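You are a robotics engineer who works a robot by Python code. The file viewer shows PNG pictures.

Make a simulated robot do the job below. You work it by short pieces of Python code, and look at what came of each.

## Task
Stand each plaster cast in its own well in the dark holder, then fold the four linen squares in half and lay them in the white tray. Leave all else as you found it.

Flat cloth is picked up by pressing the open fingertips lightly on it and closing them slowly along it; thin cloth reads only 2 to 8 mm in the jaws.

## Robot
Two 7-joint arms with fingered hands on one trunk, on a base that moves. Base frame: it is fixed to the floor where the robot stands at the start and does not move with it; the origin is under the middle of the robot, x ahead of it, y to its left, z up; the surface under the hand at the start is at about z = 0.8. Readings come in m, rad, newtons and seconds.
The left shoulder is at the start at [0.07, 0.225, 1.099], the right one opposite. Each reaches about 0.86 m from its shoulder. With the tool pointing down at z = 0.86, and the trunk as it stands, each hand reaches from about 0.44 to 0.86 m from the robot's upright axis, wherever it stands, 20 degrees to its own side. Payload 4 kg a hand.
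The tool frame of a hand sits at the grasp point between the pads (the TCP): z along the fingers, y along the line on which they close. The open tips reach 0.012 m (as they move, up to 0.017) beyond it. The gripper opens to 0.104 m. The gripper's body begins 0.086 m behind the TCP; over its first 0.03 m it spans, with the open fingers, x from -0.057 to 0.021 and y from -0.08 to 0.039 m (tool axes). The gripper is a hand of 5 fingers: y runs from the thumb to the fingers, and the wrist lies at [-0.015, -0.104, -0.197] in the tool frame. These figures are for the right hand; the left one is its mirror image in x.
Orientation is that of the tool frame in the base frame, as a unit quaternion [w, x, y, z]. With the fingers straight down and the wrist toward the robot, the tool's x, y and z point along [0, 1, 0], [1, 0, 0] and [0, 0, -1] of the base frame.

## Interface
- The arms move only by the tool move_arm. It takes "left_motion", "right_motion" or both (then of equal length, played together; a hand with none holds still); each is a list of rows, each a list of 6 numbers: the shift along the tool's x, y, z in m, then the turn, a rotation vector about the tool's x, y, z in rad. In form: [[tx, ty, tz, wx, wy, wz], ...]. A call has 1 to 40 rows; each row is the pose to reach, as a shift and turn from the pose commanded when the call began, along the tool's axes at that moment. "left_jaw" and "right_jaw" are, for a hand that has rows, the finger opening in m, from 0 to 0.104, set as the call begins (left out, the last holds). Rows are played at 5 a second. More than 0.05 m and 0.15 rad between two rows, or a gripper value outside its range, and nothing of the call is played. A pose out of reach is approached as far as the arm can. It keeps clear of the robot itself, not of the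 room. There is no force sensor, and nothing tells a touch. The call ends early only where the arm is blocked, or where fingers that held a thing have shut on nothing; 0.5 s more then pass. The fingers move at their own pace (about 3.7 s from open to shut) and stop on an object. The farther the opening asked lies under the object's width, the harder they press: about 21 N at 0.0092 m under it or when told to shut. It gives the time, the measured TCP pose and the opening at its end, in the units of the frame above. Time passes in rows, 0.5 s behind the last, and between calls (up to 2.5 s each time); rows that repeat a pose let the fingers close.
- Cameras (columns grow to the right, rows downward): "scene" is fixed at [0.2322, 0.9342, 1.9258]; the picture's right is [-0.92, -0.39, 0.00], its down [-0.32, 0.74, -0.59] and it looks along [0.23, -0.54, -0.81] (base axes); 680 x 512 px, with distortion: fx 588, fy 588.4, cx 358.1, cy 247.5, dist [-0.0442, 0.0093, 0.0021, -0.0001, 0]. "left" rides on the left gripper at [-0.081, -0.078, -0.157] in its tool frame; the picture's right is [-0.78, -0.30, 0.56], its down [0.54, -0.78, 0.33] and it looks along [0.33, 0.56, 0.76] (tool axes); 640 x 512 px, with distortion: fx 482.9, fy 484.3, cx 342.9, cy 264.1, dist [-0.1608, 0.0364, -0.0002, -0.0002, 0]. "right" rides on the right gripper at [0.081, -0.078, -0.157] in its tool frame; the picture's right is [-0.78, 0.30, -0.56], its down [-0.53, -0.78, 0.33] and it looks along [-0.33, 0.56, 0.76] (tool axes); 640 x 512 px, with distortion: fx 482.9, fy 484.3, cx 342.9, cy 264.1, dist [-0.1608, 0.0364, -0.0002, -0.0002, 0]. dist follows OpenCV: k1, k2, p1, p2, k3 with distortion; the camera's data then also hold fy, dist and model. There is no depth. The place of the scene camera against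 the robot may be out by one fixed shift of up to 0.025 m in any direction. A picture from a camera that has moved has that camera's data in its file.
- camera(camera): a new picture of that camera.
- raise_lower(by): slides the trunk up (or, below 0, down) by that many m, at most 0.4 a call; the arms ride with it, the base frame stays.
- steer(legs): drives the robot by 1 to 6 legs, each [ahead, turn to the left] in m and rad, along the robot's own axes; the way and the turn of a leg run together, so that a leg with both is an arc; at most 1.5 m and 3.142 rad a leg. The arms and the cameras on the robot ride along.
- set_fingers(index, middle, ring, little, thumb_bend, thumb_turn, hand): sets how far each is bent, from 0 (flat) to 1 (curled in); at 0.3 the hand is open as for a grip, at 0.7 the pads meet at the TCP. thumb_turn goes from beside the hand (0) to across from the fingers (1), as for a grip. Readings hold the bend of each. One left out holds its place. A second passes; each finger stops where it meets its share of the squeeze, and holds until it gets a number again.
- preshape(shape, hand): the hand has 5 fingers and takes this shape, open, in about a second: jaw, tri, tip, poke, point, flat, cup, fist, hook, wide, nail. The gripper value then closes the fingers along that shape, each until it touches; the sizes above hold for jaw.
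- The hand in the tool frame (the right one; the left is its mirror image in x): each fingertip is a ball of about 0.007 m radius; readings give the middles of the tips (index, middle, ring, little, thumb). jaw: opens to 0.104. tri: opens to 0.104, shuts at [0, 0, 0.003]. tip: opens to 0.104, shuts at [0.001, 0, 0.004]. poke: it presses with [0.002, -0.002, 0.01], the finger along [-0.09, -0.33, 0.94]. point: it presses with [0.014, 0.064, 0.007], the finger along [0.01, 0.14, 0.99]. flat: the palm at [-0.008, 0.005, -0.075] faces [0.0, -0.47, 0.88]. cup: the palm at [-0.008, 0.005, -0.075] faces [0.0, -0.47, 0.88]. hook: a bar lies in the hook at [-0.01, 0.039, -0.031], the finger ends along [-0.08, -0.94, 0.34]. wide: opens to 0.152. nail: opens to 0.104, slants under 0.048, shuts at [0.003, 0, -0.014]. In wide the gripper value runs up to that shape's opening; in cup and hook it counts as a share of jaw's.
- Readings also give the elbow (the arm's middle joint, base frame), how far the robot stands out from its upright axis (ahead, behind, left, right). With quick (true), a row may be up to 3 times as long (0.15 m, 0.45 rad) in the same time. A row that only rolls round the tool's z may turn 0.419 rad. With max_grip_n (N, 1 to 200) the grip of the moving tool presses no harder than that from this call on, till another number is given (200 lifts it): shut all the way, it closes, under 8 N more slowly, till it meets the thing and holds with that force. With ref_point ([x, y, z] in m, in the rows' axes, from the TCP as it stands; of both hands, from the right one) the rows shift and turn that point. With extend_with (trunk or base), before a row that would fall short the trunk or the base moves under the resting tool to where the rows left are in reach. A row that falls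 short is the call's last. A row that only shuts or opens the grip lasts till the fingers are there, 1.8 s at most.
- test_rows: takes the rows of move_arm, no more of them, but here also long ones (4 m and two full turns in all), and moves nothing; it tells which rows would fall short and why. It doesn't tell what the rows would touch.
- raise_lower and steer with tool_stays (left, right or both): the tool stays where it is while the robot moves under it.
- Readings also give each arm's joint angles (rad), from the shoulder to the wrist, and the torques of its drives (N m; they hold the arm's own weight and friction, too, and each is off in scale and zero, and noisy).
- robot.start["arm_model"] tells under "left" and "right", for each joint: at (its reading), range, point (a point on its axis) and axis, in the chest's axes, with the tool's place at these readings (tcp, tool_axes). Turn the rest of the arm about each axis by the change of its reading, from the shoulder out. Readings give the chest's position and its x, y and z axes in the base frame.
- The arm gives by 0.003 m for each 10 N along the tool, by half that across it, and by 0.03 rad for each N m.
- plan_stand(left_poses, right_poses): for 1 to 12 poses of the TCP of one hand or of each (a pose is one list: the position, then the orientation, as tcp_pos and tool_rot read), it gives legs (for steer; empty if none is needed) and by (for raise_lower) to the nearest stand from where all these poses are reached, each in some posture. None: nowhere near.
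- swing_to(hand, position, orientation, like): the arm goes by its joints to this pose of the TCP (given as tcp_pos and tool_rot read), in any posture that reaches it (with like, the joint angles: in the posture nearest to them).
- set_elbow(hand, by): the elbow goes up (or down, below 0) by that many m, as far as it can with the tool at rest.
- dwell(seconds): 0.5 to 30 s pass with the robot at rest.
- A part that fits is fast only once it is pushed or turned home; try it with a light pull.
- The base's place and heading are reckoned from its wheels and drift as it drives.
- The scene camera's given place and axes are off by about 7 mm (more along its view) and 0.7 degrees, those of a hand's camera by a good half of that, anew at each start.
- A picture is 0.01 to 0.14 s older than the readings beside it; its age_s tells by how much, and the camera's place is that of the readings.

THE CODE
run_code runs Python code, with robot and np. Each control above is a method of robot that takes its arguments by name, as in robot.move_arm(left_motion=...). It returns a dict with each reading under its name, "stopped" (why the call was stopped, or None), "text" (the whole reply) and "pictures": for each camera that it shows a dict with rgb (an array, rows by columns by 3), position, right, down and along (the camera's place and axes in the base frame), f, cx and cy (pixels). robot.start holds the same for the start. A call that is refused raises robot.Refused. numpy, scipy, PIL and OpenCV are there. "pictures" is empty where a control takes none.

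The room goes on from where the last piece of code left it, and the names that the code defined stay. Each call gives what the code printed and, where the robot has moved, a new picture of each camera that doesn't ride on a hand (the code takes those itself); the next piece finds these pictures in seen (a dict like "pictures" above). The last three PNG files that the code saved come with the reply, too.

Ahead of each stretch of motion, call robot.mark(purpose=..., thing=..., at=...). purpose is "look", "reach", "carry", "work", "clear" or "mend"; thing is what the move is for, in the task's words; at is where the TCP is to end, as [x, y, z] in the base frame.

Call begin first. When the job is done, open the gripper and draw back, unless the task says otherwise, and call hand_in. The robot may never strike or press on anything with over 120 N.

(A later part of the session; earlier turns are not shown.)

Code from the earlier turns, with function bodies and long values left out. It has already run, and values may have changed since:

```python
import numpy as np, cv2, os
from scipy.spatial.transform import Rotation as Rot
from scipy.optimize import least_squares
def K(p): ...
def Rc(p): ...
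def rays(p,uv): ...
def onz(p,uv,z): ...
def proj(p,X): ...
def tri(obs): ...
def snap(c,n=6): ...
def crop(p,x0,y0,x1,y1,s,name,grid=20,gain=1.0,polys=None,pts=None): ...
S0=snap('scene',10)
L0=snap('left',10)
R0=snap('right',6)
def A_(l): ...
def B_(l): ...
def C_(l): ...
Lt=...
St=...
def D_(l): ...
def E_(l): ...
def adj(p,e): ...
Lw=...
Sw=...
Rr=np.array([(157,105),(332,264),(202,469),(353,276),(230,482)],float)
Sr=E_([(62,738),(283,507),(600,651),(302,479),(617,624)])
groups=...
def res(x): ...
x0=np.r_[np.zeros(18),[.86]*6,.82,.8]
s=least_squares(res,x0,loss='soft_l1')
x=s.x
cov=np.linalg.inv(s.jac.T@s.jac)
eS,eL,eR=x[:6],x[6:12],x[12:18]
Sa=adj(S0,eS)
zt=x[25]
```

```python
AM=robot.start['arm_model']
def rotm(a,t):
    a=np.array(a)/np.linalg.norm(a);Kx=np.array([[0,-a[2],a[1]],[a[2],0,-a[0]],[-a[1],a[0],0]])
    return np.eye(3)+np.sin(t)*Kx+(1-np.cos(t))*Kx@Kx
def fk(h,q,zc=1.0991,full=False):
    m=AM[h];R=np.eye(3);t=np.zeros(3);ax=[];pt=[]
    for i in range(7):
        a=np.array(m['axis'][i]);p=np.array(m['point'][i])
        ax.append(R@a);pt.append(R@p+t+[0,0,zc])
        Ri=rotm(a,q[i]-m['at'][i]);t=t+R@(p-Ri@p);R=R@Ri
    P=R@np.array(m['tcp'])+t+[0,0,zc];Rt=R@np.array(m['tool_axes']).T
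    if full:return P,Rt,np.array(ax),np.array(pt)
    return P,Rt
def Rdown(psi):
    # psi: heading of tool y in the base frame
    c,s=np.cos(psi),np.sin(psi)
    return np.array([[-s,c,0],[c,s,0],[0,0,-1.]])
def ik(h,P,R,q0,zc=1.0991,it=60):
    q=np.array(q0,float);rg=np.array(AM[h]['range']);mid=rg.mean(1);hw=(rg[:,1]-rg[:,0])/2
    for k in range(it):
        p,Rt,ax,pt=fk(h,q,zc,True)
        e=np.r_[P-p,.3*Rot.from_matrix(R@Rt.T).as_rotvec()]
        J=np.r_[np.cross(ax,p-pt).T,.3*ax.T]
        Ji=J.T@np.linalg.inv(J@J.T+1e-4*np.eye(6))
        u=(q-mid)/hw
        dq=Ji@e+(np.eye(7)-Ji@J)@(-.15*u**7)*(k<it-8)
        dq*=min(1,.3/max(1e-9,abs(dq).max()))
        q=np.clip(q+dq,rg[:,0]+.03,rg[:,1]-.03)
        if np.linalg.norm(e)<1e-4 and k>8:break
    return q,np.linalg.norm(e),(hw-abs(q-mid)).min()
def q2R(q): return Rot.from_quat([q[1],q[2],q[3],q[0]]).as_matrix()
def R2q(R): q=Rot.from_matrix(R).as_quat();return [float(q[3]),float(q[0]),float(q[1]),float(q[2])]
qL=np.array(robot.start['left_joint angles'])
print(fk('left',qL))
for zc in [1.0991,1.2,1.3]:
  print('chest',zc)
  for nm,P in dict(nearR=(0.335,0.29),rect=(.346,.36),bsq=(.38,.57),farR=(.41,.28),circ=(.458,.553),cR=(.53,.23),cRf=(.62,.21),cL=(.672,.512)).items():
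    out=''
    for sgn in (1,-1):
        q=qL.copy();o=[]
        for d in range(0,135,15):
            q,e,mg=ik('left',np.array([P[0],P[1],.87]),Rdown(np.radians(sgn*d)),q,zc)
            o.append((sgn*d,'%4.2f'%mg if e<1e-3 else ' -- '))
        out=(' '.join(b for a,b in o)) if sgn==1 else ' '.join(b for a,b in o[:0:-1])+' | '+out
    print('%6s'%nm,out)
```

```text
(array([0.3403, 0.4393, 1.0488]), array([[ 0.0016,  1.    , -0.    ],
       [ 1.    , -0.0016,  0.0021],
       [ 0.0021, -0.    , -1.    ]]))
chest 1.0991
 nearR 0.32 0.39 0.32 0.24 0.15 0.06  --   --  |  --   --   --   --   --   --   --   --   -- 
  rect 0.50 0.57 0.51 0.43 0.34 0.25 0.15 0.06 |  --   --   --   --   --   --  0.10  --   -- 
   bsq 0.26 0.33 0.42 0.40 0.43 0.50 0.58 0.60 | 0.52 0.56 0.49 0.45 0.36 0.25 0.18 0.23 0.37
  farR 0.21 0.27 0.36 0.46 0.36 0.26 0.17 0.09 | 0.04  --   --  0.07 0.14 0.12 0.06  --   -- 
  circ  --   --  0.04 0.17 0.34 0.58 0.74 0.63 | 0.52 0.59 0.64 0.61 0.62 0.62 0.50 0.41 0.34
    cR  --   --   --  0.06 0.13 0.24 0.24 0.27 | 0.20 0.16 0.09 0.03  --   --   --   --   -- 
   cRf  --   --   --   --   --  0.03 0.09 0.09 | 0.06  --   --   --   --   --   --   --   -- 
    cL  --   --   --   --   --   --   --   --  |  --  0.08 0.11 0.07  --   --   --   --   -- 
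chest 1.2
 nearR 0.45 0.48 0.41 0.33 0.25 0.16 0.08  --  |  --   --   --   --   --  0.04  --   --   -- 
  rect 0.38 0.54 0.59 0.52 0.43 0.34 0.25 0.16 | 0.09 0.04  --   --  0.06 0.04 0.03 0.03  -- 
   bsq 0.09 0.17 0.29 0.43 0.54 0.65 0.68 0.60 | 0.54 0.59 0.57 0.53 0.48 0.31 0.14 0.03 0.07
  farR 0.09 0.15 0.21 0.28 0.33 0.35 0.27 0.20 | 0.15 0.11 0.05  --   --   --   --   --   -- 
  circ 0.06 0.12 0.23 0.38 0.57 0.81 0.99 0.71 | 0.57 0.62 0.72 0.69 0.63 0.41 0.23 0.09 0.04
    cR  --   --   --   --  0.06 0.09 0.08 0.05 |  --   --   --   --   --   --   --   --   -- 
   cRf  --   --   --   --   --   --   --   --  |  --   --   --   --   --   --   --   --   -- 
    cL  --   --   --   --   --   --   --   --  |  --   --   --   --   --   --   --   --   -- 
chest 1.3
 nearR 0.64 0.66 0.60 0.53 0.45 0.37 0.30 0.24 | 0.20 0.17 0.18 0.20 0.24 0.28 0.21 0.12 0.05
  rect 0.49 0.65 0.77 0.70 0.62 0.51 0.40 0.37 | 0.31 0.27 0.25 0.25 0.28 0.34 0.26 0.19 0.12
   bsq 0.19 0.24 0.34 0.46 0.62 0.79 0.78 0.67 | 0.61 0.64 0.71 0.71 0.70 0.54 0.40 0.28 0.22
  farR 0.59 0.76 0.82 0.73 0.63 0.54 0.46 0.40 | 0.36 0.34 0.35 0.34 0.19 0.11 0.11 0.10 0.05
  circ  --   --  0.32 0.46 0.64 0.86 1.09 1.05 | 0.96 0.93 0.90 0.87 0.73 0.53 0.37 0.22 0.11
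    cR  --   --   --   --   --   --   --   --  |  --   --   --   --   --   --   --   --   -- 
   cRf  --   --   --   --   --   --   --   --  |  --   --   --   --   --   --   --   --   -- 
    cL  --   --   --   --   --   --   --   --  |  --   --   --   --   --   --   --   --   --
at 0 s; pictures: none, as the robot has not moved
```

```python
rng=np.random.default_rng(0)
def sols(h,P,R,zc,n=25):
    rg=np.array(AM[h]['range']);out=[]
    for i in range(n):
        q,e,mg=ik(h,np.array(P),R,rg[:,0]+rng.random(7)*(rg[:,1]-rg[:,0]),zc,it=80)
        if e<1e-3 and not any(abs(q-o[0]).max()<.5 for o in out):out.append((q,mg))
    return sorted(out,key=lambda o:-o[1])
import time;t0=time.time()
for zc in [1.0991,1.0]:
  for nm,P in dict(rect=(.346,.36),cRf=(.62,.21),cL=(.672,.512)).items():
    for d in (-60,0,60):
        print(zc,nm,d)
        for q,mg in sols('left',[P[0],P[1],.87],Rdown(np.radians(d)),zc,14)[:4]:
            print('    ',q.round(2),round(mg,2),fk('left',q,zc,True)[3][3].round(2))
print(time.time()-t0)
```

```text
1.0991 rect -60
     [-0.81  1.23  0.86  2.17  1.82 -1.23 -0.75] 0.34 [0.01 0.54 1.02]
     [ 0.01  2.18 -0.6   2.17 -0.26  0.52  1.55] 0.34 [0.08 0.5  1.28]
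     [-0.6   1.16  0.73  2.17 -1.38  1.34  2.42] 0.34 [0.01 0.53 0.99]
     [ 1.96  1.83 -2.    2.17 -1.24  1.1   2.35] 0.34 [0.01 0.55 1.07]
1.0991 rect 0
1.0991 rect 60
1.0991 cRf -60
     [ 1.76  0.79 -1.98  1.38  2.18 -0.79 -0.72] 0.59 [0.31 0.45 1.14]
     [ 1.21  0.78 -1.09  1.38 -1.53  1.18  2.58] 0.43 [0.31 0.44 1.02]
     [ 0.83  0.26 -0.07  1.38  0.83 -1.8  -0.79] 0.21 [0.32 0.31 0.9 ]
1.0991 cRf 0
     [ 1.56  0.83 -1.66  1.73 -2.14  1.11 -2.09] 0.72 [0.31 0.45 1.1 ]
     [ 1.88  0.76 -2.1   1.73  1.12 -0.89  1.2 ] 0.46 [0.31 0.44 1.17]
     [ 0.67  0.04 -0.04  1.73  0.04 -1.75  0.04] 0.26 [0.29 0.24 0.85]
     [-1.09  2.49  0.78  1.73 -1.95  0.73 -1.84] 0.06 [0.32 0.41 1.21]
1.0991 cRf 60
     [ 1.67  0.51 -1.81  1.5  -2.05  1.68 -1.1 ] 0.33 [0.37 0.37 1.12]
     [ 0.77 -0.23 -0.04  1.5  -0.79 -1.89  0.81] 0.12 [0.31 0.15 0.88]
     [ 0.77 -0.34  0.08  1.5   2.21  1.81 -2.41] 0.06 [0.3  0.12 0.89]
1.0991 cL -60
1.0991 cL 0
     [ 1.06  0.89 -0.64  0.98  1.09 -1.16 -0.13] 0.85 [0.27 0.47 1.01]
     [ 0.99  0.41  0.39  0.98  0.22 -1.47 -0.54] 0.53 [0.33 0.36 0.95]
     [ 1.76  0.99 -2.06  0.98  1.9  -0.71 -0.09] 0.51 [0.26 0.49 1.13]
     [ 1.81  0.16  2.16  0.98 -1.48 -0.93 -1.3 ] 0.41 [0.39 0.29 1.16]
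1.0991 cL 60
     [ 1.4   0.86 -1.34  1.04 -2.33  1.38 -1.87] 0.53 [0.3  0.46 1.06]
     [ 1.77  0.82 -2.09  1.04  1.22 -1.15  1.42] 0.47 [0.3  0.45 1.14]
     [ 1.15  0.    0.82  1.04 -0.98 -1.3   0.31] 0.41 [0.38 0.24 0.98]
     [ 1.02  0.2   0.4   1.04  2.55  1.47 -2.66] 0.31 [0.35 0.3  0.95]
1.0 rect -60
     [-0.38  1.26  0.83  2.15  1.93 -1.55 -0.55] 0.36 [0.05 0.54 0.91]
     [ 1.81  1.78 -1.54  2.15  2.07 -1.3  -0.67] 0.36 [0.02 0.55 0.99]
     [ 2.43  1.82 -2.06  2.15 -1.15  1.44  2.54] 0.36 [0.04 0.55 0.95]
     [-0.92  1.35  1.25  2.15 -1.13  1.39  2.52] 0.23 [0.03 0.55 0.96]
1.0 rect 0
1.0 rect 60
1.0 cRf -60
     [ 1.53  0.8  -1.3   1.37  1.8  -1.24 -0.51] 0.77 [0.31 0.45 1.  ]
     [ 1.94  0.79 -1.95  1.37  2.22 -0.97 -0.65] 0.61 [0.3  0.45 1.08]
     [ 1.25  0.68 -0.78  1.37 -1.65  1.5   2.65] 0.35 [0.33 0.42 0.93]
     [-0.97  2.47  0.76  1.37 -0.52  0.82  2.27] 0.09 [0.3  0.42 1.14]
1.0 cRf 0
     [ 2.03  0.77 -2.    1.71  1.33 -1.04  1.03] 0.56 [0.3  0.44 1.1 ]
     [ 1.27  0.71 -0.94  1.71 -2.24  1.57 -2.37] 0.43 [0.32 0.43 0.94]
     [-0.97  2.43  0.94  1.71  1.42 -0.92  1.06] 0.14 [0.29 0.43 1.14]
     [-0.85  2.51  0.75  1.71 -1.63  0.79 -2.06] 0.06 [0.29 0.41 1.17]
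1.0 cRf 60
     [ 1.88  0.5  -1.83  1.48 -1.88  1.75 -1.19] 0.26 [0.36 0.37 1.09]
     [ 1.8   0.51 -1.7   1.48  1.17 -1.83  1.93] 0.18 [0.36 0.37 1.06]
     [ 0.98 -0.33  0.08  1.48  2.18  1.97 -2.52] 0.03 [0.34 0.12 0.84]
1.0 cL -60
1.0 cL 0
     [ 1.79  1.   -1.73  0.96  1.69 -1.01 -0.06] 0.83 [0.26 0.49 1.04]
     [ 1.28  0.88 -0.65  0.96  1.06 -1.35 -0.13] 0.66 [0.28 0.47 0.95]
     [1.98 0.15 2.12 0.96 1.48 1.02 1.99] 0.45 [0.37 0.29 1.12]
     [ 1.15  0.61  0.01  0.96  0.52 -1.56 -0.34] 0.44 [0.33 0.41 0.91]
1.0 cL 60
     [ 1.59  0.85 -1.37  1.02 -2.27  1.52 -1.97] 0.49 [0.3  0.46 1.01]
     [ 1.21  0.19  0.42  1.02 -0.69 -1.59  0.39] 0.42 [0.38 0.29 0.9 ]
     [ 1.28  0.7  -0.63  1.02  0.36 -1.68  0.93] 0.32 [0.32 0.43 0.94]
     [-1.07  2.4   0.76  1.02  1.49 -1.17  1.31] 0.08 [0.3  0.44 1.11]
5.327518701553345
at 0 s; pictures: none, as the robot has not moved
```

```python
robot.mark(purpose="reach",thing="plaster cast",at=[0.60,0.36,0.95])
r=robot.preshape(shape="tri",hand="left")
print(r['text'])
ST=r
L1=snap('left',3);S1=snap('scene',6)
crop(L1,0,0,640,512,2,'a.png',grid=40,gain=1.3)
crop(S1,350,220,530,350,6,'b.png',gain=1.6)
```

```text
t: 0.9
left_tcp_pos: [0.3407, 0.4396, 1.0485]
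left_tool_rot: [-0.001, 0.708, 0.706, 0.001]
left_finger_gap: 0.1022
left_shape: tri
left_bend: [0.31, 0.3, 0.92, 0.92, 0.3, 0.97]
left_fingertips: [[-0.0086, 0.0581, 0.0031], [0.0085, 0.0584, 0.0039], [0.0254, -0.0084, -0.0506], [0.0368, -0.01, -0.0553], [0.0001, -0.059, 0.0013]]
left_joint angles: [-0.656, 1.278, 1.419, 2.227, 1.574, -1.702, 0.367]
left_joint torques: [3.34, 9.68, 5.94, 1.14, -0.44, 0.79, 0.15]
left_elbow: [0.026, 0.547, 1.037]
right_tcp_pos: [0.5824, -0.0322, 1.0571]
right_tool_rot: [-0.001, 0.706, 0.708, -0.001]
right_finger_gap: 0.1037
right_shape: jaw
right_bend: [0.3, 0.3, 0.3, 0.3, 0.3, 0.97]
right_fingertips: [[0.0058, 0.0584, 0.0033], [-0.0111, 0.0582, 0.0042], [-0.0284, 0.0587, -0.0009], [-0.0431, 0.0568, -0.0197], [-0.0003, -0.0596, 0.0021]]
right_joint angles: [1.738, 0.367, -1.309, 1.616, -2.012, 1.66, -1.974]
right_joint torques: [17.06, -0.21, 7.14, -1.22, -0.75, -0.34, -0.06]
right_elbow: [0.38, -0.325, 1.157]
trunk travel left (down, up): [-0.594, 0.346]
robot x, y, heading: [-0.002, -0.0008, 0.002]
stands out: [0.66, 0.27, 0.61, 0.4]
chest position: [0.0001, 0.0001, 1.0991]
chest axes: [[1.0, 0.0, -0.0001], [0.0, 1.0, -0.0002], [0.0001, 0.0002, 1.0]]
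at 1 s; pictures: scene, a.png, b.png
```

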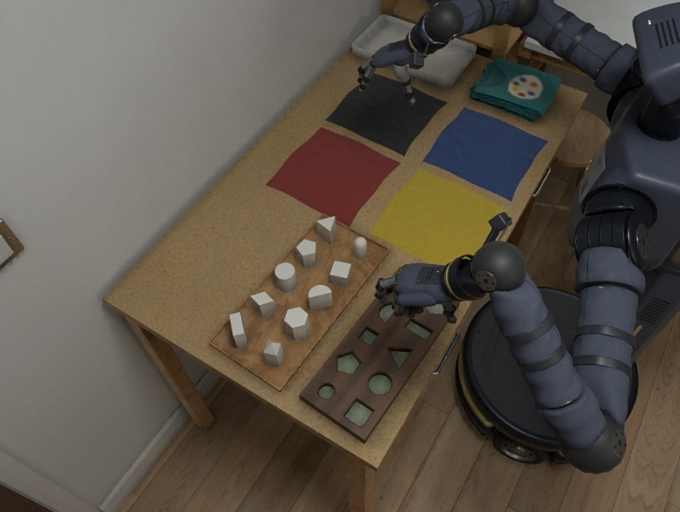

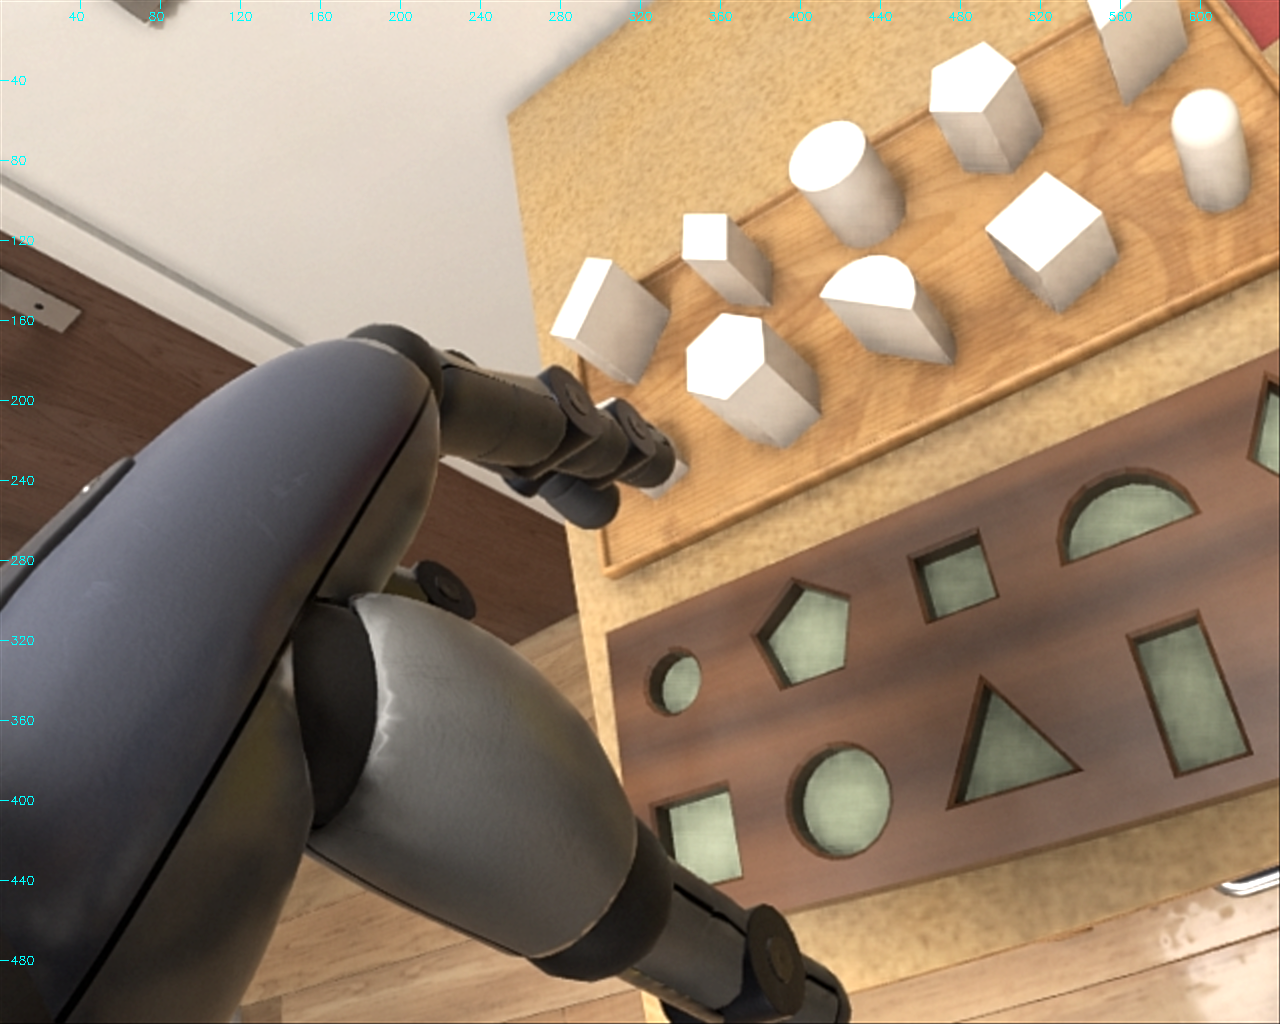

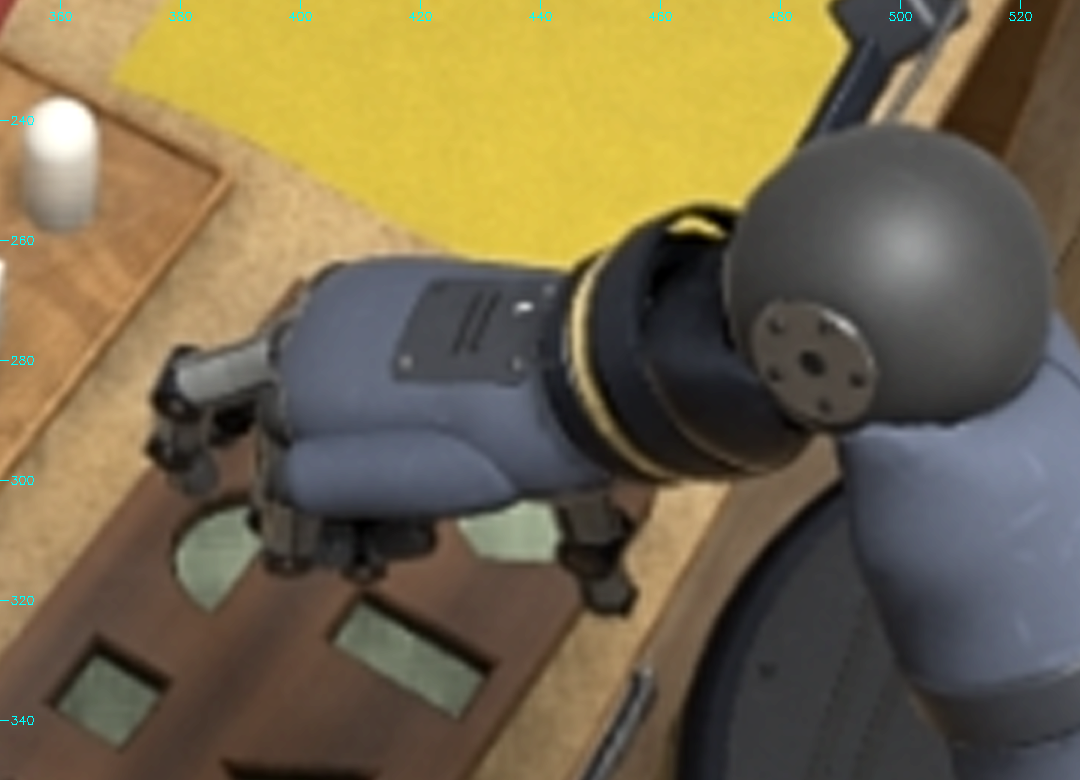

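```python
from scipy.ndimage import map_coordinates, gaussian_filter
from scipy.sparse import lil_matrix
def reg(n,ap,ph=0):
    a=ph+2*np.pi*(np.arange(n)+.5)/n
    return ap/np.cos(np.pi/n)*np.c_[np.cos(a),np.sin(a)]
def shape(k,s):
    # ccw outline; local +x is a face normal (rhombus: long diagonal)
    if k in('cube','obel'):return reg(4,s[0])
    if k=='tri':return reg(3,s[0])
    if k=='pent':return reg(5,s[0])
    if k=='hexa':return reg(6,s[0])
    if k in('cyl','dome'):return reg(24,s[0])
    if k=='rect':return np.array([[1,1],[-1,1],[-1,-1],[1,-1]])*[s[0],s[1]]
    if k=='rhom':return np.array([[s[0],0],[0,s[1]],[-s[0],0],[0,-s[1]]])
    if k=='semi':
        a=np.pi/2+np.pi*np.arange(13)/12
        return np.c_[s[1]*np.cos(a)+s[1]/2,s[0]*np.sin(a)]
def offs(V,d):
    E=np.roll(V,-1,0)-V;N=np.c_[E[:,1],-E[:,0]];N/=np.linalg.norm(N,axis=1)[:,None]
    Np=np.roll(N,1,0);return V+d*(N+Np)/(1+(N*Np).sum(1))[:,None]
def place2(V,p,z):
    c,s=np.cos(p[2]),np.sin(p[2]);W=V@np.array([[c,s],[-s,c]])+p[:2];return np.c_[W,np.full(len(W),z)]
names=['tri','pent','cyl','rhom','rect','dome','cube','semi','hexa','obel']
M={}
La=adj(L0,eL)
def initfit(k,X,s):
    best=None
    for y0 in np.linspace(-np.pi,np.pi,24,endpoint=False):
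        def f(v):
            W=place2(shape(k,s),v,0)[:,:2];return (np.linalg.norm(X[:,None,:2]-W[None],axis=2).min(1))
        o=least_squares(f,[*X[:,:2].mean(0),y0])
        if best is None or o.cost<best.cost:best=o
    return best.x
sz=dict(tri=[.0125],pent=[.0186],cyl=[.019],rhom=[.025,.016],rect=[.0104,.0242],dome=[.012],cube=[.018],semi=[.0242,.0242],hexa=[.021],obel=[.013])
zt0=dict(pent=.8705,cube=.8581,hexa=.8787,rhom=.8697,rect=.8791,semi=.8738,tri=.872,cyl=.877,dome=.866,obel=.866)
for k in names:M['s_'+k]=np.array(sz[k]);M['h_'+k]=np.array([zt0[k]-.822])
for k in ['pent','cube','hexa','rhom','rect']:M['c_'+k]=initfit(k,onz(La,Lt[k],zt0[k]),sz[k])
M['c_tri']=initfit('tri',onz(Sa,St['tri'],.872),sz['tri'])
X=onz(La,Lt['semi'],.8738);d=X[0]-X[1];n=np.array([-d[1],d[0]]);n/=np.linalg.norm(n)
M['c_semi']=np.r_[X.mean(0)[:2]-n*.0121,np.arctan2(n[1],n[0])]
M['c_cyl']=np.r_[tri([(La,A_([(615,311)])),(Sa,C_([(508,422)]))])[0][:2],0]
M['c_dome']=np.r_[tri([(La,A_([(1370,243)])),(Sa,C_([(961,255)]))])[0][:2],0]
print(tri([(La,A_([(615,311)])),(Sa,C_([(508,422)]))]),tri([(La,A_([(1370,243)])),(Sa,C_([(961,255)]))]))
M['c_obel']=initfit('obel',onz(Sa,C_([(405,838),(484,855),(459,927),(379,908)]),.866),sz['obel'])
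yh=np.radians(-11)
for k,kk in dict(pent='pent',obel='ssq',tri='tri',rect='rect').items():
    M['w_'+k]=initfit(k,onz(La,Lw[kk],.8411),np.array(sz[k])+.003)
print({k:v for k,v in M.items() if k[0] in'cw'})
for nm,uv in dict(dome=(186,683),cyl=(518,920)).items():print(nm,onz(La,B_([uv]),.8411))
print(onz(La,B_([(964,452),(1241,345),(1370,64),(1333,236)]),.8411), onz(Sa,D_([(413,852),(815,223),(852,264),(918,265)]),.8411))
```

```text
(array([0.6448, 0.361 , 0.8732]), [0.0002945458646875386, 0.0002945458646876312]) (array([0.5307, 0.2277, 0.866 ]), [5.820658306107966e-05, 5.8206583061050584e-05])
{'c_pent': array([ 0.63  ,  0.287 , -0.2371]), 'c_cube': array([0.5442, 0.3026, 1.7339]), 'c_hexa': array([ 0.5724,  0.4523, -1.9115]), 'c_rhom': array([ 0.6584,  0.4366, -2.9598]), 'c_rect': array([0.6725, 0.5116, 0.6986]), 'c_tri': array([ 0.6184,  0.2097, -0.8439]), 'c_semi': array([0.5599, 0.3758, 2.2724]), 'c_cyl': array([0.6448, 0.361 , 0.    ]), 'c_dome': array([0.5307, 0.2277, 0.    ]), 'c_obel': array([0.5891, 0.5233, 0.1692]), 'w_pent': array([0.447 , 0.4841, 2.9382]), 'w_obel': array([ 0.4332,  0.4151, -0.2017]), 'w_tri': array([ 0.3604,  0.4297, -1.2492]), 'w_rect': array([ 0.3463,  0.3608, -1.7672])}
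dome [[0.4608 0.5528 0.8411]]
cyl [[0.3739 0.4982 0.8411]]
[[0.4119 0.3755 0.8411]
 [0.4011 0.3218 0.8411]
 [0.435  0.2713 0.8411]
 [0.4097 0.2966 0.8411]] [[0.3884 0.5668 0.8411]
 [0.3488 0.3087 0.8411]
 [0.3319 0.3188 0.8411]
 [0.3111 0.3103 0.8411]]
at 1 s; pictures: none, as the robot has not moved
```

```python
yh=-.2
M['w_dome']=np.array([.4608,.5528,0]);M['w_cyl']=np.array([.3739,.4982,0]);M['w_cube']=np.array([.3877,.567,yh])
M['w_semi']=np.array([.4185,.3462,yh+np.pi]);M['w_rhom']=np.array([.4057,.2773,yh]);M['w_hexa']=np.array([.3325,.292,yh])
M['h_cyl']=np.array([.8732-.822]);M['h_dome']=np.array([.044]);M['s_dome']=np.array([.0125])
M['ztray']=np.array([.822]);M['zh']=np.array([.8411]);M['wd']=np.array([.015]);M['clr']=np.array([.0013]);M['chw']=np.array([.0017]);M['chh']=np.array([.0025])
M['eS']=eS.copy();M['eL']=eL.copy();M['eR']=eR.copy()
VIEWS={}   # name -> dict(p,cam,casts{k:posekey},wells)
def camof(M,vn):
    v=VIEWS[vn];e=M['e'+v['cam']]+(M['d_'+vn] if 'd_'+vn in M else 0)
    R=v['R']@Rot.from_rotvec(e[3:6]).as_matrix();return v['p']['position']+v['R']@e[:3],R
def pcam(M,vn):
    C,R=camof(M,vn);q=dict(VIEWS[vn]['p']);q['position']=C;q['right'],q['down'],q['along']=R.T;return q
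def castV(M,k,key):
    V=shape(k,M['s_'+k]);h=M['h_'+k][0];p=M[key]
    if len(p)==3:
        z0=M['ztray'][0] if key[0]=='c' else M['zh'][0]-M['wd'][0]
        return place2(V,p,z0+h),place2(V,p,z0)
    R=Rot.from_rotvec([p[4],p[5],0]).as_matrix()@Rot.from_rotvec([0,0,p[2]]).as_matrix();o=np.array([p[0],p[1],p[3]])
    return np.c_[V,np.full(len(V),h)]@R.T+o,np.c_[V,np.zeros(len(V))]@R.T+o
def geom(M,g):
    # returns segment starts and ends
    t,k,key=g
    if t in('top','bot','vert'):
        T,B=castV(M,k,key)
        if t=='vert':return B,T
        W=T if t=='top' else B
    else:
        V=shape(k,M['s_'+k]);p=M['w_'+k];zh=M['zh'][0];c=M['clr'][0]
        if t=='rim':W=place2(offs(V,c+M['chw'][0]),p,zh)
        if t=='thr':W=place2(offs(V,c),p,zh-M['chh'][0])
        if t=='flo':W=place2(offs(V,c),p,zh-M['wd'][0])
    return W,np.roll(W,-1,0)
def addview(vn,p,cam,casts,wells,free=True):
    im=p['f32'] if 'f32' in p else p['rgb'].astype(np.float32)
    VIEWS[vn]=dict(p=p,cam=cam,R=Rc(p),casts=dict(casts),wells=list(wells),im=np.stack([gaussian_filter(im[...,i],.5) for i in range(3)],-1),meas=[])
    if cam!='S' and free:M['d_'+vn]=np.zeros(6)
def inpoly(poly,uv,m=0):
    poly=poly.astype(np.float32);return np.array([cv2.pointPolygonTest(poly,(float(a),float(b)),True)>m for a,b in uv],bool)
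def samp(im,uv):
    sh=uv.shape[:-1];u=uv.reshape(-1,2)
    return np.stack([map_coordinates(im[...,i],[u[:,1],u[:,0]],order=1,mode='nearest') for i in range(3)],-1).reshape(*sh,3)
def measure(M,vn,rad=3):
    v=VIEWS[vn];p=pcam(M,vn);C=p['position'];im=v['im'];H,W=im.shape[:2];out=[]
    hull={};dist={}
    for k,key in v['casts'].items():
        T,B=castV(M,k,key);X=np.vstack([T,B])
        if k in('dome','obel'):X=np.vstack([X,T.mean(0)+[0,0,.016]]+([T+(T.mean(0)-T)*.3+[0,0,.009]] if k=='dome' else []))
        c=(X-C)@Rc(p)
        if c[:,2].min()<.05 or (np.hypot(c[:,0],c[:,1])/c[:,2]).max()>1.15:continue
        hull[k]=cv2.convexHull(proj(p,X).astype(np.float32))[:,0];dist[k]=np.linalg.norm(X.mean(0)[:2]-C[:2])
    def run(g,idx,kind,excl=None,inside=None):
        A,B=geom(M,g);Ps=[];Ns=[];I=[]
        c=(A-C)@Rc(p)
        if c[:,2].min()<.05 or (np.hypot(c[:,0],c[:,1])/c[:,2]).max()>1.15:return
        for i,sg in idx:
            L=np.linalg.norm(np.diff(proj(p,[A[i],B[i]]),axis=0))
            if len(A)>8 and g[0]!='vert' and L<14:ts=np.array([.25,.75]) if L>4 else np.array([.5])
            else:
                if L<7:continue
                ts=np.linspace(2.5/L,1-2.5/L,int(np.clip(L/3,2,12)))
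            X=A[i]+ts[:,None]*(B[i]-A[i]);u=proj(p,X);t=proj(p,X+1e-4*(B[i]-A[i]))-u;t/=np.linalg.norm(t,axis=1)[:,None]
            Ps.append(u);Ns.append(sg*np.c_[-t[:,1],t[:,0]]);I+= [i]*len(u)
        if not Ps:return
        u=np.vstack(Ps);n=np.vstack(Ns);I=np.array(I)   # n points outward
        ok=(u[:,0]>5)&(u[:,0]<W-6)&(u[:,1]>5)&(u[:,1]<H-6)
        for k2 in hull:
            if g[0] in('top','bot','vert') and k2==g[1]:continue
            if g[0]=='top' and dist[k2]>dist[g[1]]:continue
            ok&=~inpoly(hull[k2],u,-3)
        for pl in (inside or []):ok&=inpoly(pl,u,1.0)
        if 'mask' in v:ok&=~v['mask'][np.clip(u[:,1],0,H-1).astype(int),np.clip(u[:,0],0,W-1).astype(int)]
        s=np.arange(-rad-2,rad+2.01,.25);c=samp(im,u[:,None]+s[None,:,None]*n[:,None])
        lum=c.mean(2)
        f={'top':c[...,2],'side':c[...,2]-.6*c[...,0],'green':c[...,1]-.5*c[...,0],'rim':-lum}[kind]
        gr=f[:,:-4]-f[:,4:];sm=s[2:-2];gr2=gr[:,6:-6];j=gr2.argmax(1)+6;ar=np.arange(len(u))
        w=np.stack([np.clip(gr[ar,j+d]-.4*gr[ar,j],0,None) for d in range(-5,6)],1)
        off=sm[j]+.25*(w@np.arange(-5,6))/np.maximum(w.sum(1),1e-6)
        ci=c[ar,np.clip(j+2-7,0,len(s)-1)];co=c[ar,np.clip(j+2+7,0,len(s)-1)];g0=gr[ar,j]
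        ok&=(j>6)&(j<gr.shape[1]-7)
        wh=np.percentile(im[...,2],99.7)
        if kind=='top':ok&=(g0>10)&(ci[:,2]>v.get('wh',150))&(ci[:,2]>.8*ci[:,0])&((co[:,0]>70)|(co[:,0]>1.25*co[:,2]))
        if kind=='side':ok&=(g0>7)&(ci[:,2]>.66*ci[:,0])&(ci[:,0]>60)&(co[:,2]<.68*co[:,0])&(co[:,0]>45)
        if kind=='green':ok&=(g0>6)&(ci[:,1]>.98*ci[:,0])&(ci[:,1]>1.1*ci[:,2])&(ci[:,1]>50)&(co[:,0]>1.04*co[:,1])
        if kind=='rim':ok&=(g0>4)&(co[:,0]>1.2*co[:,1])&(ci[:,0]>1.2*ci[:,1])
        if ok.sum()==0:return
        um=(u+off[:,None]*n)[ok];d=rays(v['p'],um)@v['R']
        out.append(dict(g=g,i=I[ok],d=d/d[:,2:],uv=um,w={'top':1,'side':.5,'green':1,'rim':.6}[kind]))
    for k,key in v['casts'].items():
        if k not in hull:continue
        T,B=castV(M,k,key);n=len(T);N=np.cross(np.roll(B,-1,0)-B,T-B);N/=np.linalg.norm(N,axis=1)[:,None]
        vw=C-(B+np.roll(B,-1,0))/2;cs=(N*vw).sum(1)/np.linalg.norm(vw,axis=1);fr=cs>0
        if k not in('dome','obel'):run(('top',k,key),[(i,1) for i in range(n)],'top')
        if key[0]!='p':run(('bot',k,key),[(i,1) for i in range(n) if cs[i]>.08],'side')
        run(('vert',k,key),[(i,-1 if fr[i] else 1) for i in range(n) if fr[i]!=fr[i-1]],'side')
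    for k in v['wells']:
        A,B=geom(M,('rim',k,''));c=(A-C)@Rc(p)
        if c[:,2].min()<.05 or (np.hypot(c[:,0],c[:,1])/c[:,2]).max()>1.15:continue
        n=len(A);al=[(i,1) for i in range(n)]
        pl={t:proj(p,geom(M,(t,k,''))[0]) for t in('rim','thr','flo')}
        run(('flo',k,''),al,'green',inside=[pl['thr'],pl['rim']])
        run(('thr',k,''),al,'green',inside=[pl['flo'],pl['rim']])
        run(('rim',k,''),al,'green',inside=[pl['flo'],pl['thr']])
        if v['cam']!='S':
            T=geom(M,('thr',k,''))[0];wd=np.linalg.norm(proj(p,(A+B)/2)-proj(p,(T+np.roll(T,-1,0))/2),axis=1)
            N=np.cross(B-A,[0,0,1]);N/=np.linalg.norm(N,axis=1)[:,None];vw=C-(A+B)/2
            run(('rim',k,''),[(i,1) for i in range(n) if wd[i]>1.2 and (N[i]@vw[i])/vw[i][2]<.25],'rim')
    v['meas']=out
def eres(M,vn,m,cam=None):
    C,R=cam or camof(M,vn);A,B=geom(M,m['g']);l=np.cross((A-C)@R,(B-C)@R);l/=np.linalg.norm(l[:,:2],axis=1)[:,None]
    return (l[m['i']]*m['d']).sum(1)*VIEWS[vn]['p']['f']
def deps(vn,m):
    t,k,key=m['g']
    if t in('top','bot','vert'):return ['s_'+k,'h_'+k,key]+(['ztray'] if key[0]=='c' else ['zh','wd'] if key[0]=='p' else [])
    return ['s_'+k,'w_'+k,'zh','wd','clr','chw','chh']
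def prior(k,M):
    if k=='eS':return np.zeros(6),np.r_[[.015]*3,[.012]*3]
    if k in('eL','eR'):return np.zeros(6),np.r_[[.003]*3,[.006]*3]
    if k[:2]=='d_':return np.zeros(6),np.r_[[.0004]*3,[.0012]*3]
    if k[0]=='g' :return np.r_[M[k][:4],0,0],np.r_[.01,.01,.1,.005,.05,.05]
    if k[:2] in('c_','w_','p_'):return M[k].copy(),np.array([.005,.005,.001 if k[2:6].strip('_') in('cyl','dome') else .1])
    if k=='h_dome' or k=='h_obel':return M[k].copy(),np.array([.0002])
    return M[k].copy(),np.full(len(M[k]),.005)
def solve(M,vns,keys=None,iters=3,sig=.6):
    if keys is None:
        keys=sorted({d for vn in vns for m in VIEWS[vn]['meas'] for d in deps(vn,m)}|{'e'+VIEWS[vn]['cam'] for vn in vns}|{'d_'+vn for vn in vns if 'd_'+vn in M})
    ix={};n=0
    for k in keys:ix[k]=np.arange(n,n+len(M[k]));n+=len(M[k])
    for it in range(iters):
        Hm=np.zeros((n,n));b=np.zeros(n);allr=[]
        for k in keys:
            m0,sg=prior(k,M);Hm[ix[k],ix[k]]+=1/sg**2;b[ix[k]]+=(M[k]-m0)/sg**2
        for vn in vns:
            cam=camof(M,vn);ek='e'+VIEWS[vn]['cam'];cams=[]
            for j in range(6):
                M[ek][j]+=1e-6;cams.append(camof(M,vn));M[ek][j]-=1e-6
            for m in VIEWS[vn]['meas']:
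                r=eres(M,vn,m,cam);J=[];cols=[];allr.append(r)
                ck=[k for k in(ek,'d_'+vn) if k in ix]
                if ck:
                    Jc=[(eres(M,vn,m,c)-r)/1e-6 for c in cams]
                    for k in ck:J+=Jc;cols+=list(ix[k])
                for k in deps(vn,m):
                    if k not in ix:continue
                    for j in range(len(M[k])):
                        M[k][j]+=1e-6;J.append((eres(M,vn,m,cam)-r)/1e-6);M[k][j]-=1e-6;cols.append(ix[k][j])
                if not J:continue
                J=np.array(J).T;w=(m['w']/sig)**2/(1+(r/.6)**2)
                Hm[np.ix_(cols,cols)]+=J.T@(J*w[:,None]);b[cols]+=J.T@(w*r)
        dx=-np.linalg.solve(Hm,b)
        for k in keys:M[k]=M[k]+dx[ix[k]]
    sd=np.sqrt(np.diag(np.linalg.inv(Hm)));r=np.concatenate(allr)
    return dict(n=len(r),med=round(float(np.median(abs(r))),3),sd={k:sd[ix[k]] for k in keys})
def show(vn,box,s,name,gain=1.2,pts=True):
    v=VIEWS[vn];p=pcam(M,vn);pls=[]
    def okp(X):
        c=(X-p['position'])@Rc(p);return c[:,2].min()>.05 and (np.hypot(c[:,0],c[:,1])/c[:,2]).max()<1.15
    for k,key in v['casts'].items():
        T,B=castV(M,k,key)
        if okp(T) and okp(B):pls+=[proj(p,T),proj(p,B)]
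    for k in v['wells']:
        X=geom(M,('rim',k,''))[0]
        if okp(X):pls.append(proj(p,X))
    crop(v['p'],*box,s,name,gain=gain,grid=40,polys=pls,pts=np.vstack([m['uv'] for m in v['meas']]) if pts and v['meas'] else None)
loc={k:'c_'+k for k in names}
addview('S0',S0,'S',loc,names);addview('L0',L0,'L',loc,names)
for rad in(3,2,1.5):
    for vn in VIEWS:measure(M,vn,rad)
    o=solve(M,list(VIEWS));print(o['n'],o['med'])
for k in M:print(k,M[k],o['sd'].get(k))
show('L0',(260,0,640,460),3,'a.png');show('S0',(200,200,470,450),4,'b.png')
```

```text
1248 0.123
1372 0.1
1395 0.097
s_tri [0.0128] [0.0001]
h_tri [0.0536] [0.0007]
s_pent [0.0192] [0.0001]
h_pent [0.0485] [0.0005]
s_cyl [0.0211] [0.0001]
h_cyl [0.0529] [0.0005]
s_rhom [0.0257 0.0168] [0.0005 0.0002]
h_rhom [0.0486] [0.0006]
s_rect [0.011  0.0247] [0.0001 0.0002]
h_rect [0.0586] [0.0005]
s_dome [0.0136] [0.0001]
h_dome [0.044] [0.0002]
s_cube [0.0188] [0.0001]
h_cube [0.0369] [0.0005]
s_semi [0.0247 0.0246] [0.0002 0.0002]
h_semi [0.0538] [0.0006]
s_hexa [0.0214] [0.0001]
h_hexa [0.059] [0.0006]
s_obel [0.0133] [0.0001]
h_obel [0.044] [0.0002]
c_pent [ 0.6347  0.2842 -0.2487] [0.0015 0.0014 0.0133]
c_cube [0.5465 0.3003 1.7333] [0.0012 0.0012 0.0082]
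c_hexa [ 0.5745  0.4528 -1.9134] [0.0013 0.0012 0.0155]
c_rhom [ 0.6625  0.4369 -2.9694] [0.0015 0.0013 0.0129]
c_rect [0.6765 0.5132 0.6883] [0.0016 0.0015 0.0124]
c_tri [ 0.6204  0.2079 -0.8776] [0.0016 0.0016 0.0128]
c_semi [0.5617 0.3751 2.2612] [0.0012 0.0011 0.01  ]
c_cyl [0.6486 0.3606 0.    ] [0.0015 0.0013 0.001 ]
c_dome [0.5327 0.2238 0.    ] [0.0014 0.0015 0.001 ]
c_obel [0.5883 0.5295 0.1629] [0.0014 0.0014 0.046 ]
w_pent [0.4471 0.4855 2.9384] [0.0012 0.0012 0.0114]
w_obel [ 0.4327  0.4153 -0.2   ] [0.0011 0.0011 0.0106]
w_tri [ 0.3587  0.4304 -1.2465] [0.0013 0.0012 0.0073]
w_rect [ 0.3444  0.3602 -1.7717] [0.0013 0.0012 0.007 ]
w_dome [0.4613 0.5558 0.    ] [0.0013 0.0014 0.001 ]
w_cyl [0.373  0.5007 0.    ] [0.0013 0.0013 0.001 ]
w_cube [ 0.3872  0.5708 -0.1958] [0.0014 0.0015 0.0095]
w_semi [0.4203 0.3447 2.942 ] [0.0012 0.0012 0.0108]
w_rhom [ 0.4042  0.2748 -0.1922] [0.0013 0.0014 0.0173]
w_hexa [ 0.3325  0.292  -0.2   ] None
ztray [0.8137] [0.0027]
zh [0.8352] [0.0026]
wd [0.0138] [0.0004]
clr [0.0014] [0.0001]
chw [0.0019] [0.0001]
chh [0.0014] [0.0004]
eS [-0.0005  0.0042  0.0183 -0.0104 -0.001  -0.0027] [0.0054 0.0051 0.0059 0.0039 0.0045 0.0038]
eL [-0.0003  0.0009 -0.0015 -0.0025  0.0041  0.0006] [0.0018 0.0017 0.0023 0.0032 0.0026 0.0034]
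eR [ 0.0007  0.0003 -0.0005 -0.0009  0.0022 -0.001 ] None
d_L0 [-0.      0.     -0.     -0.0001  0.0002  0.    ] [0.0004 0.0004 0.0004 0.0012 0.0012 0.0012]
at 1 s; pictures: a.png, b.png
```

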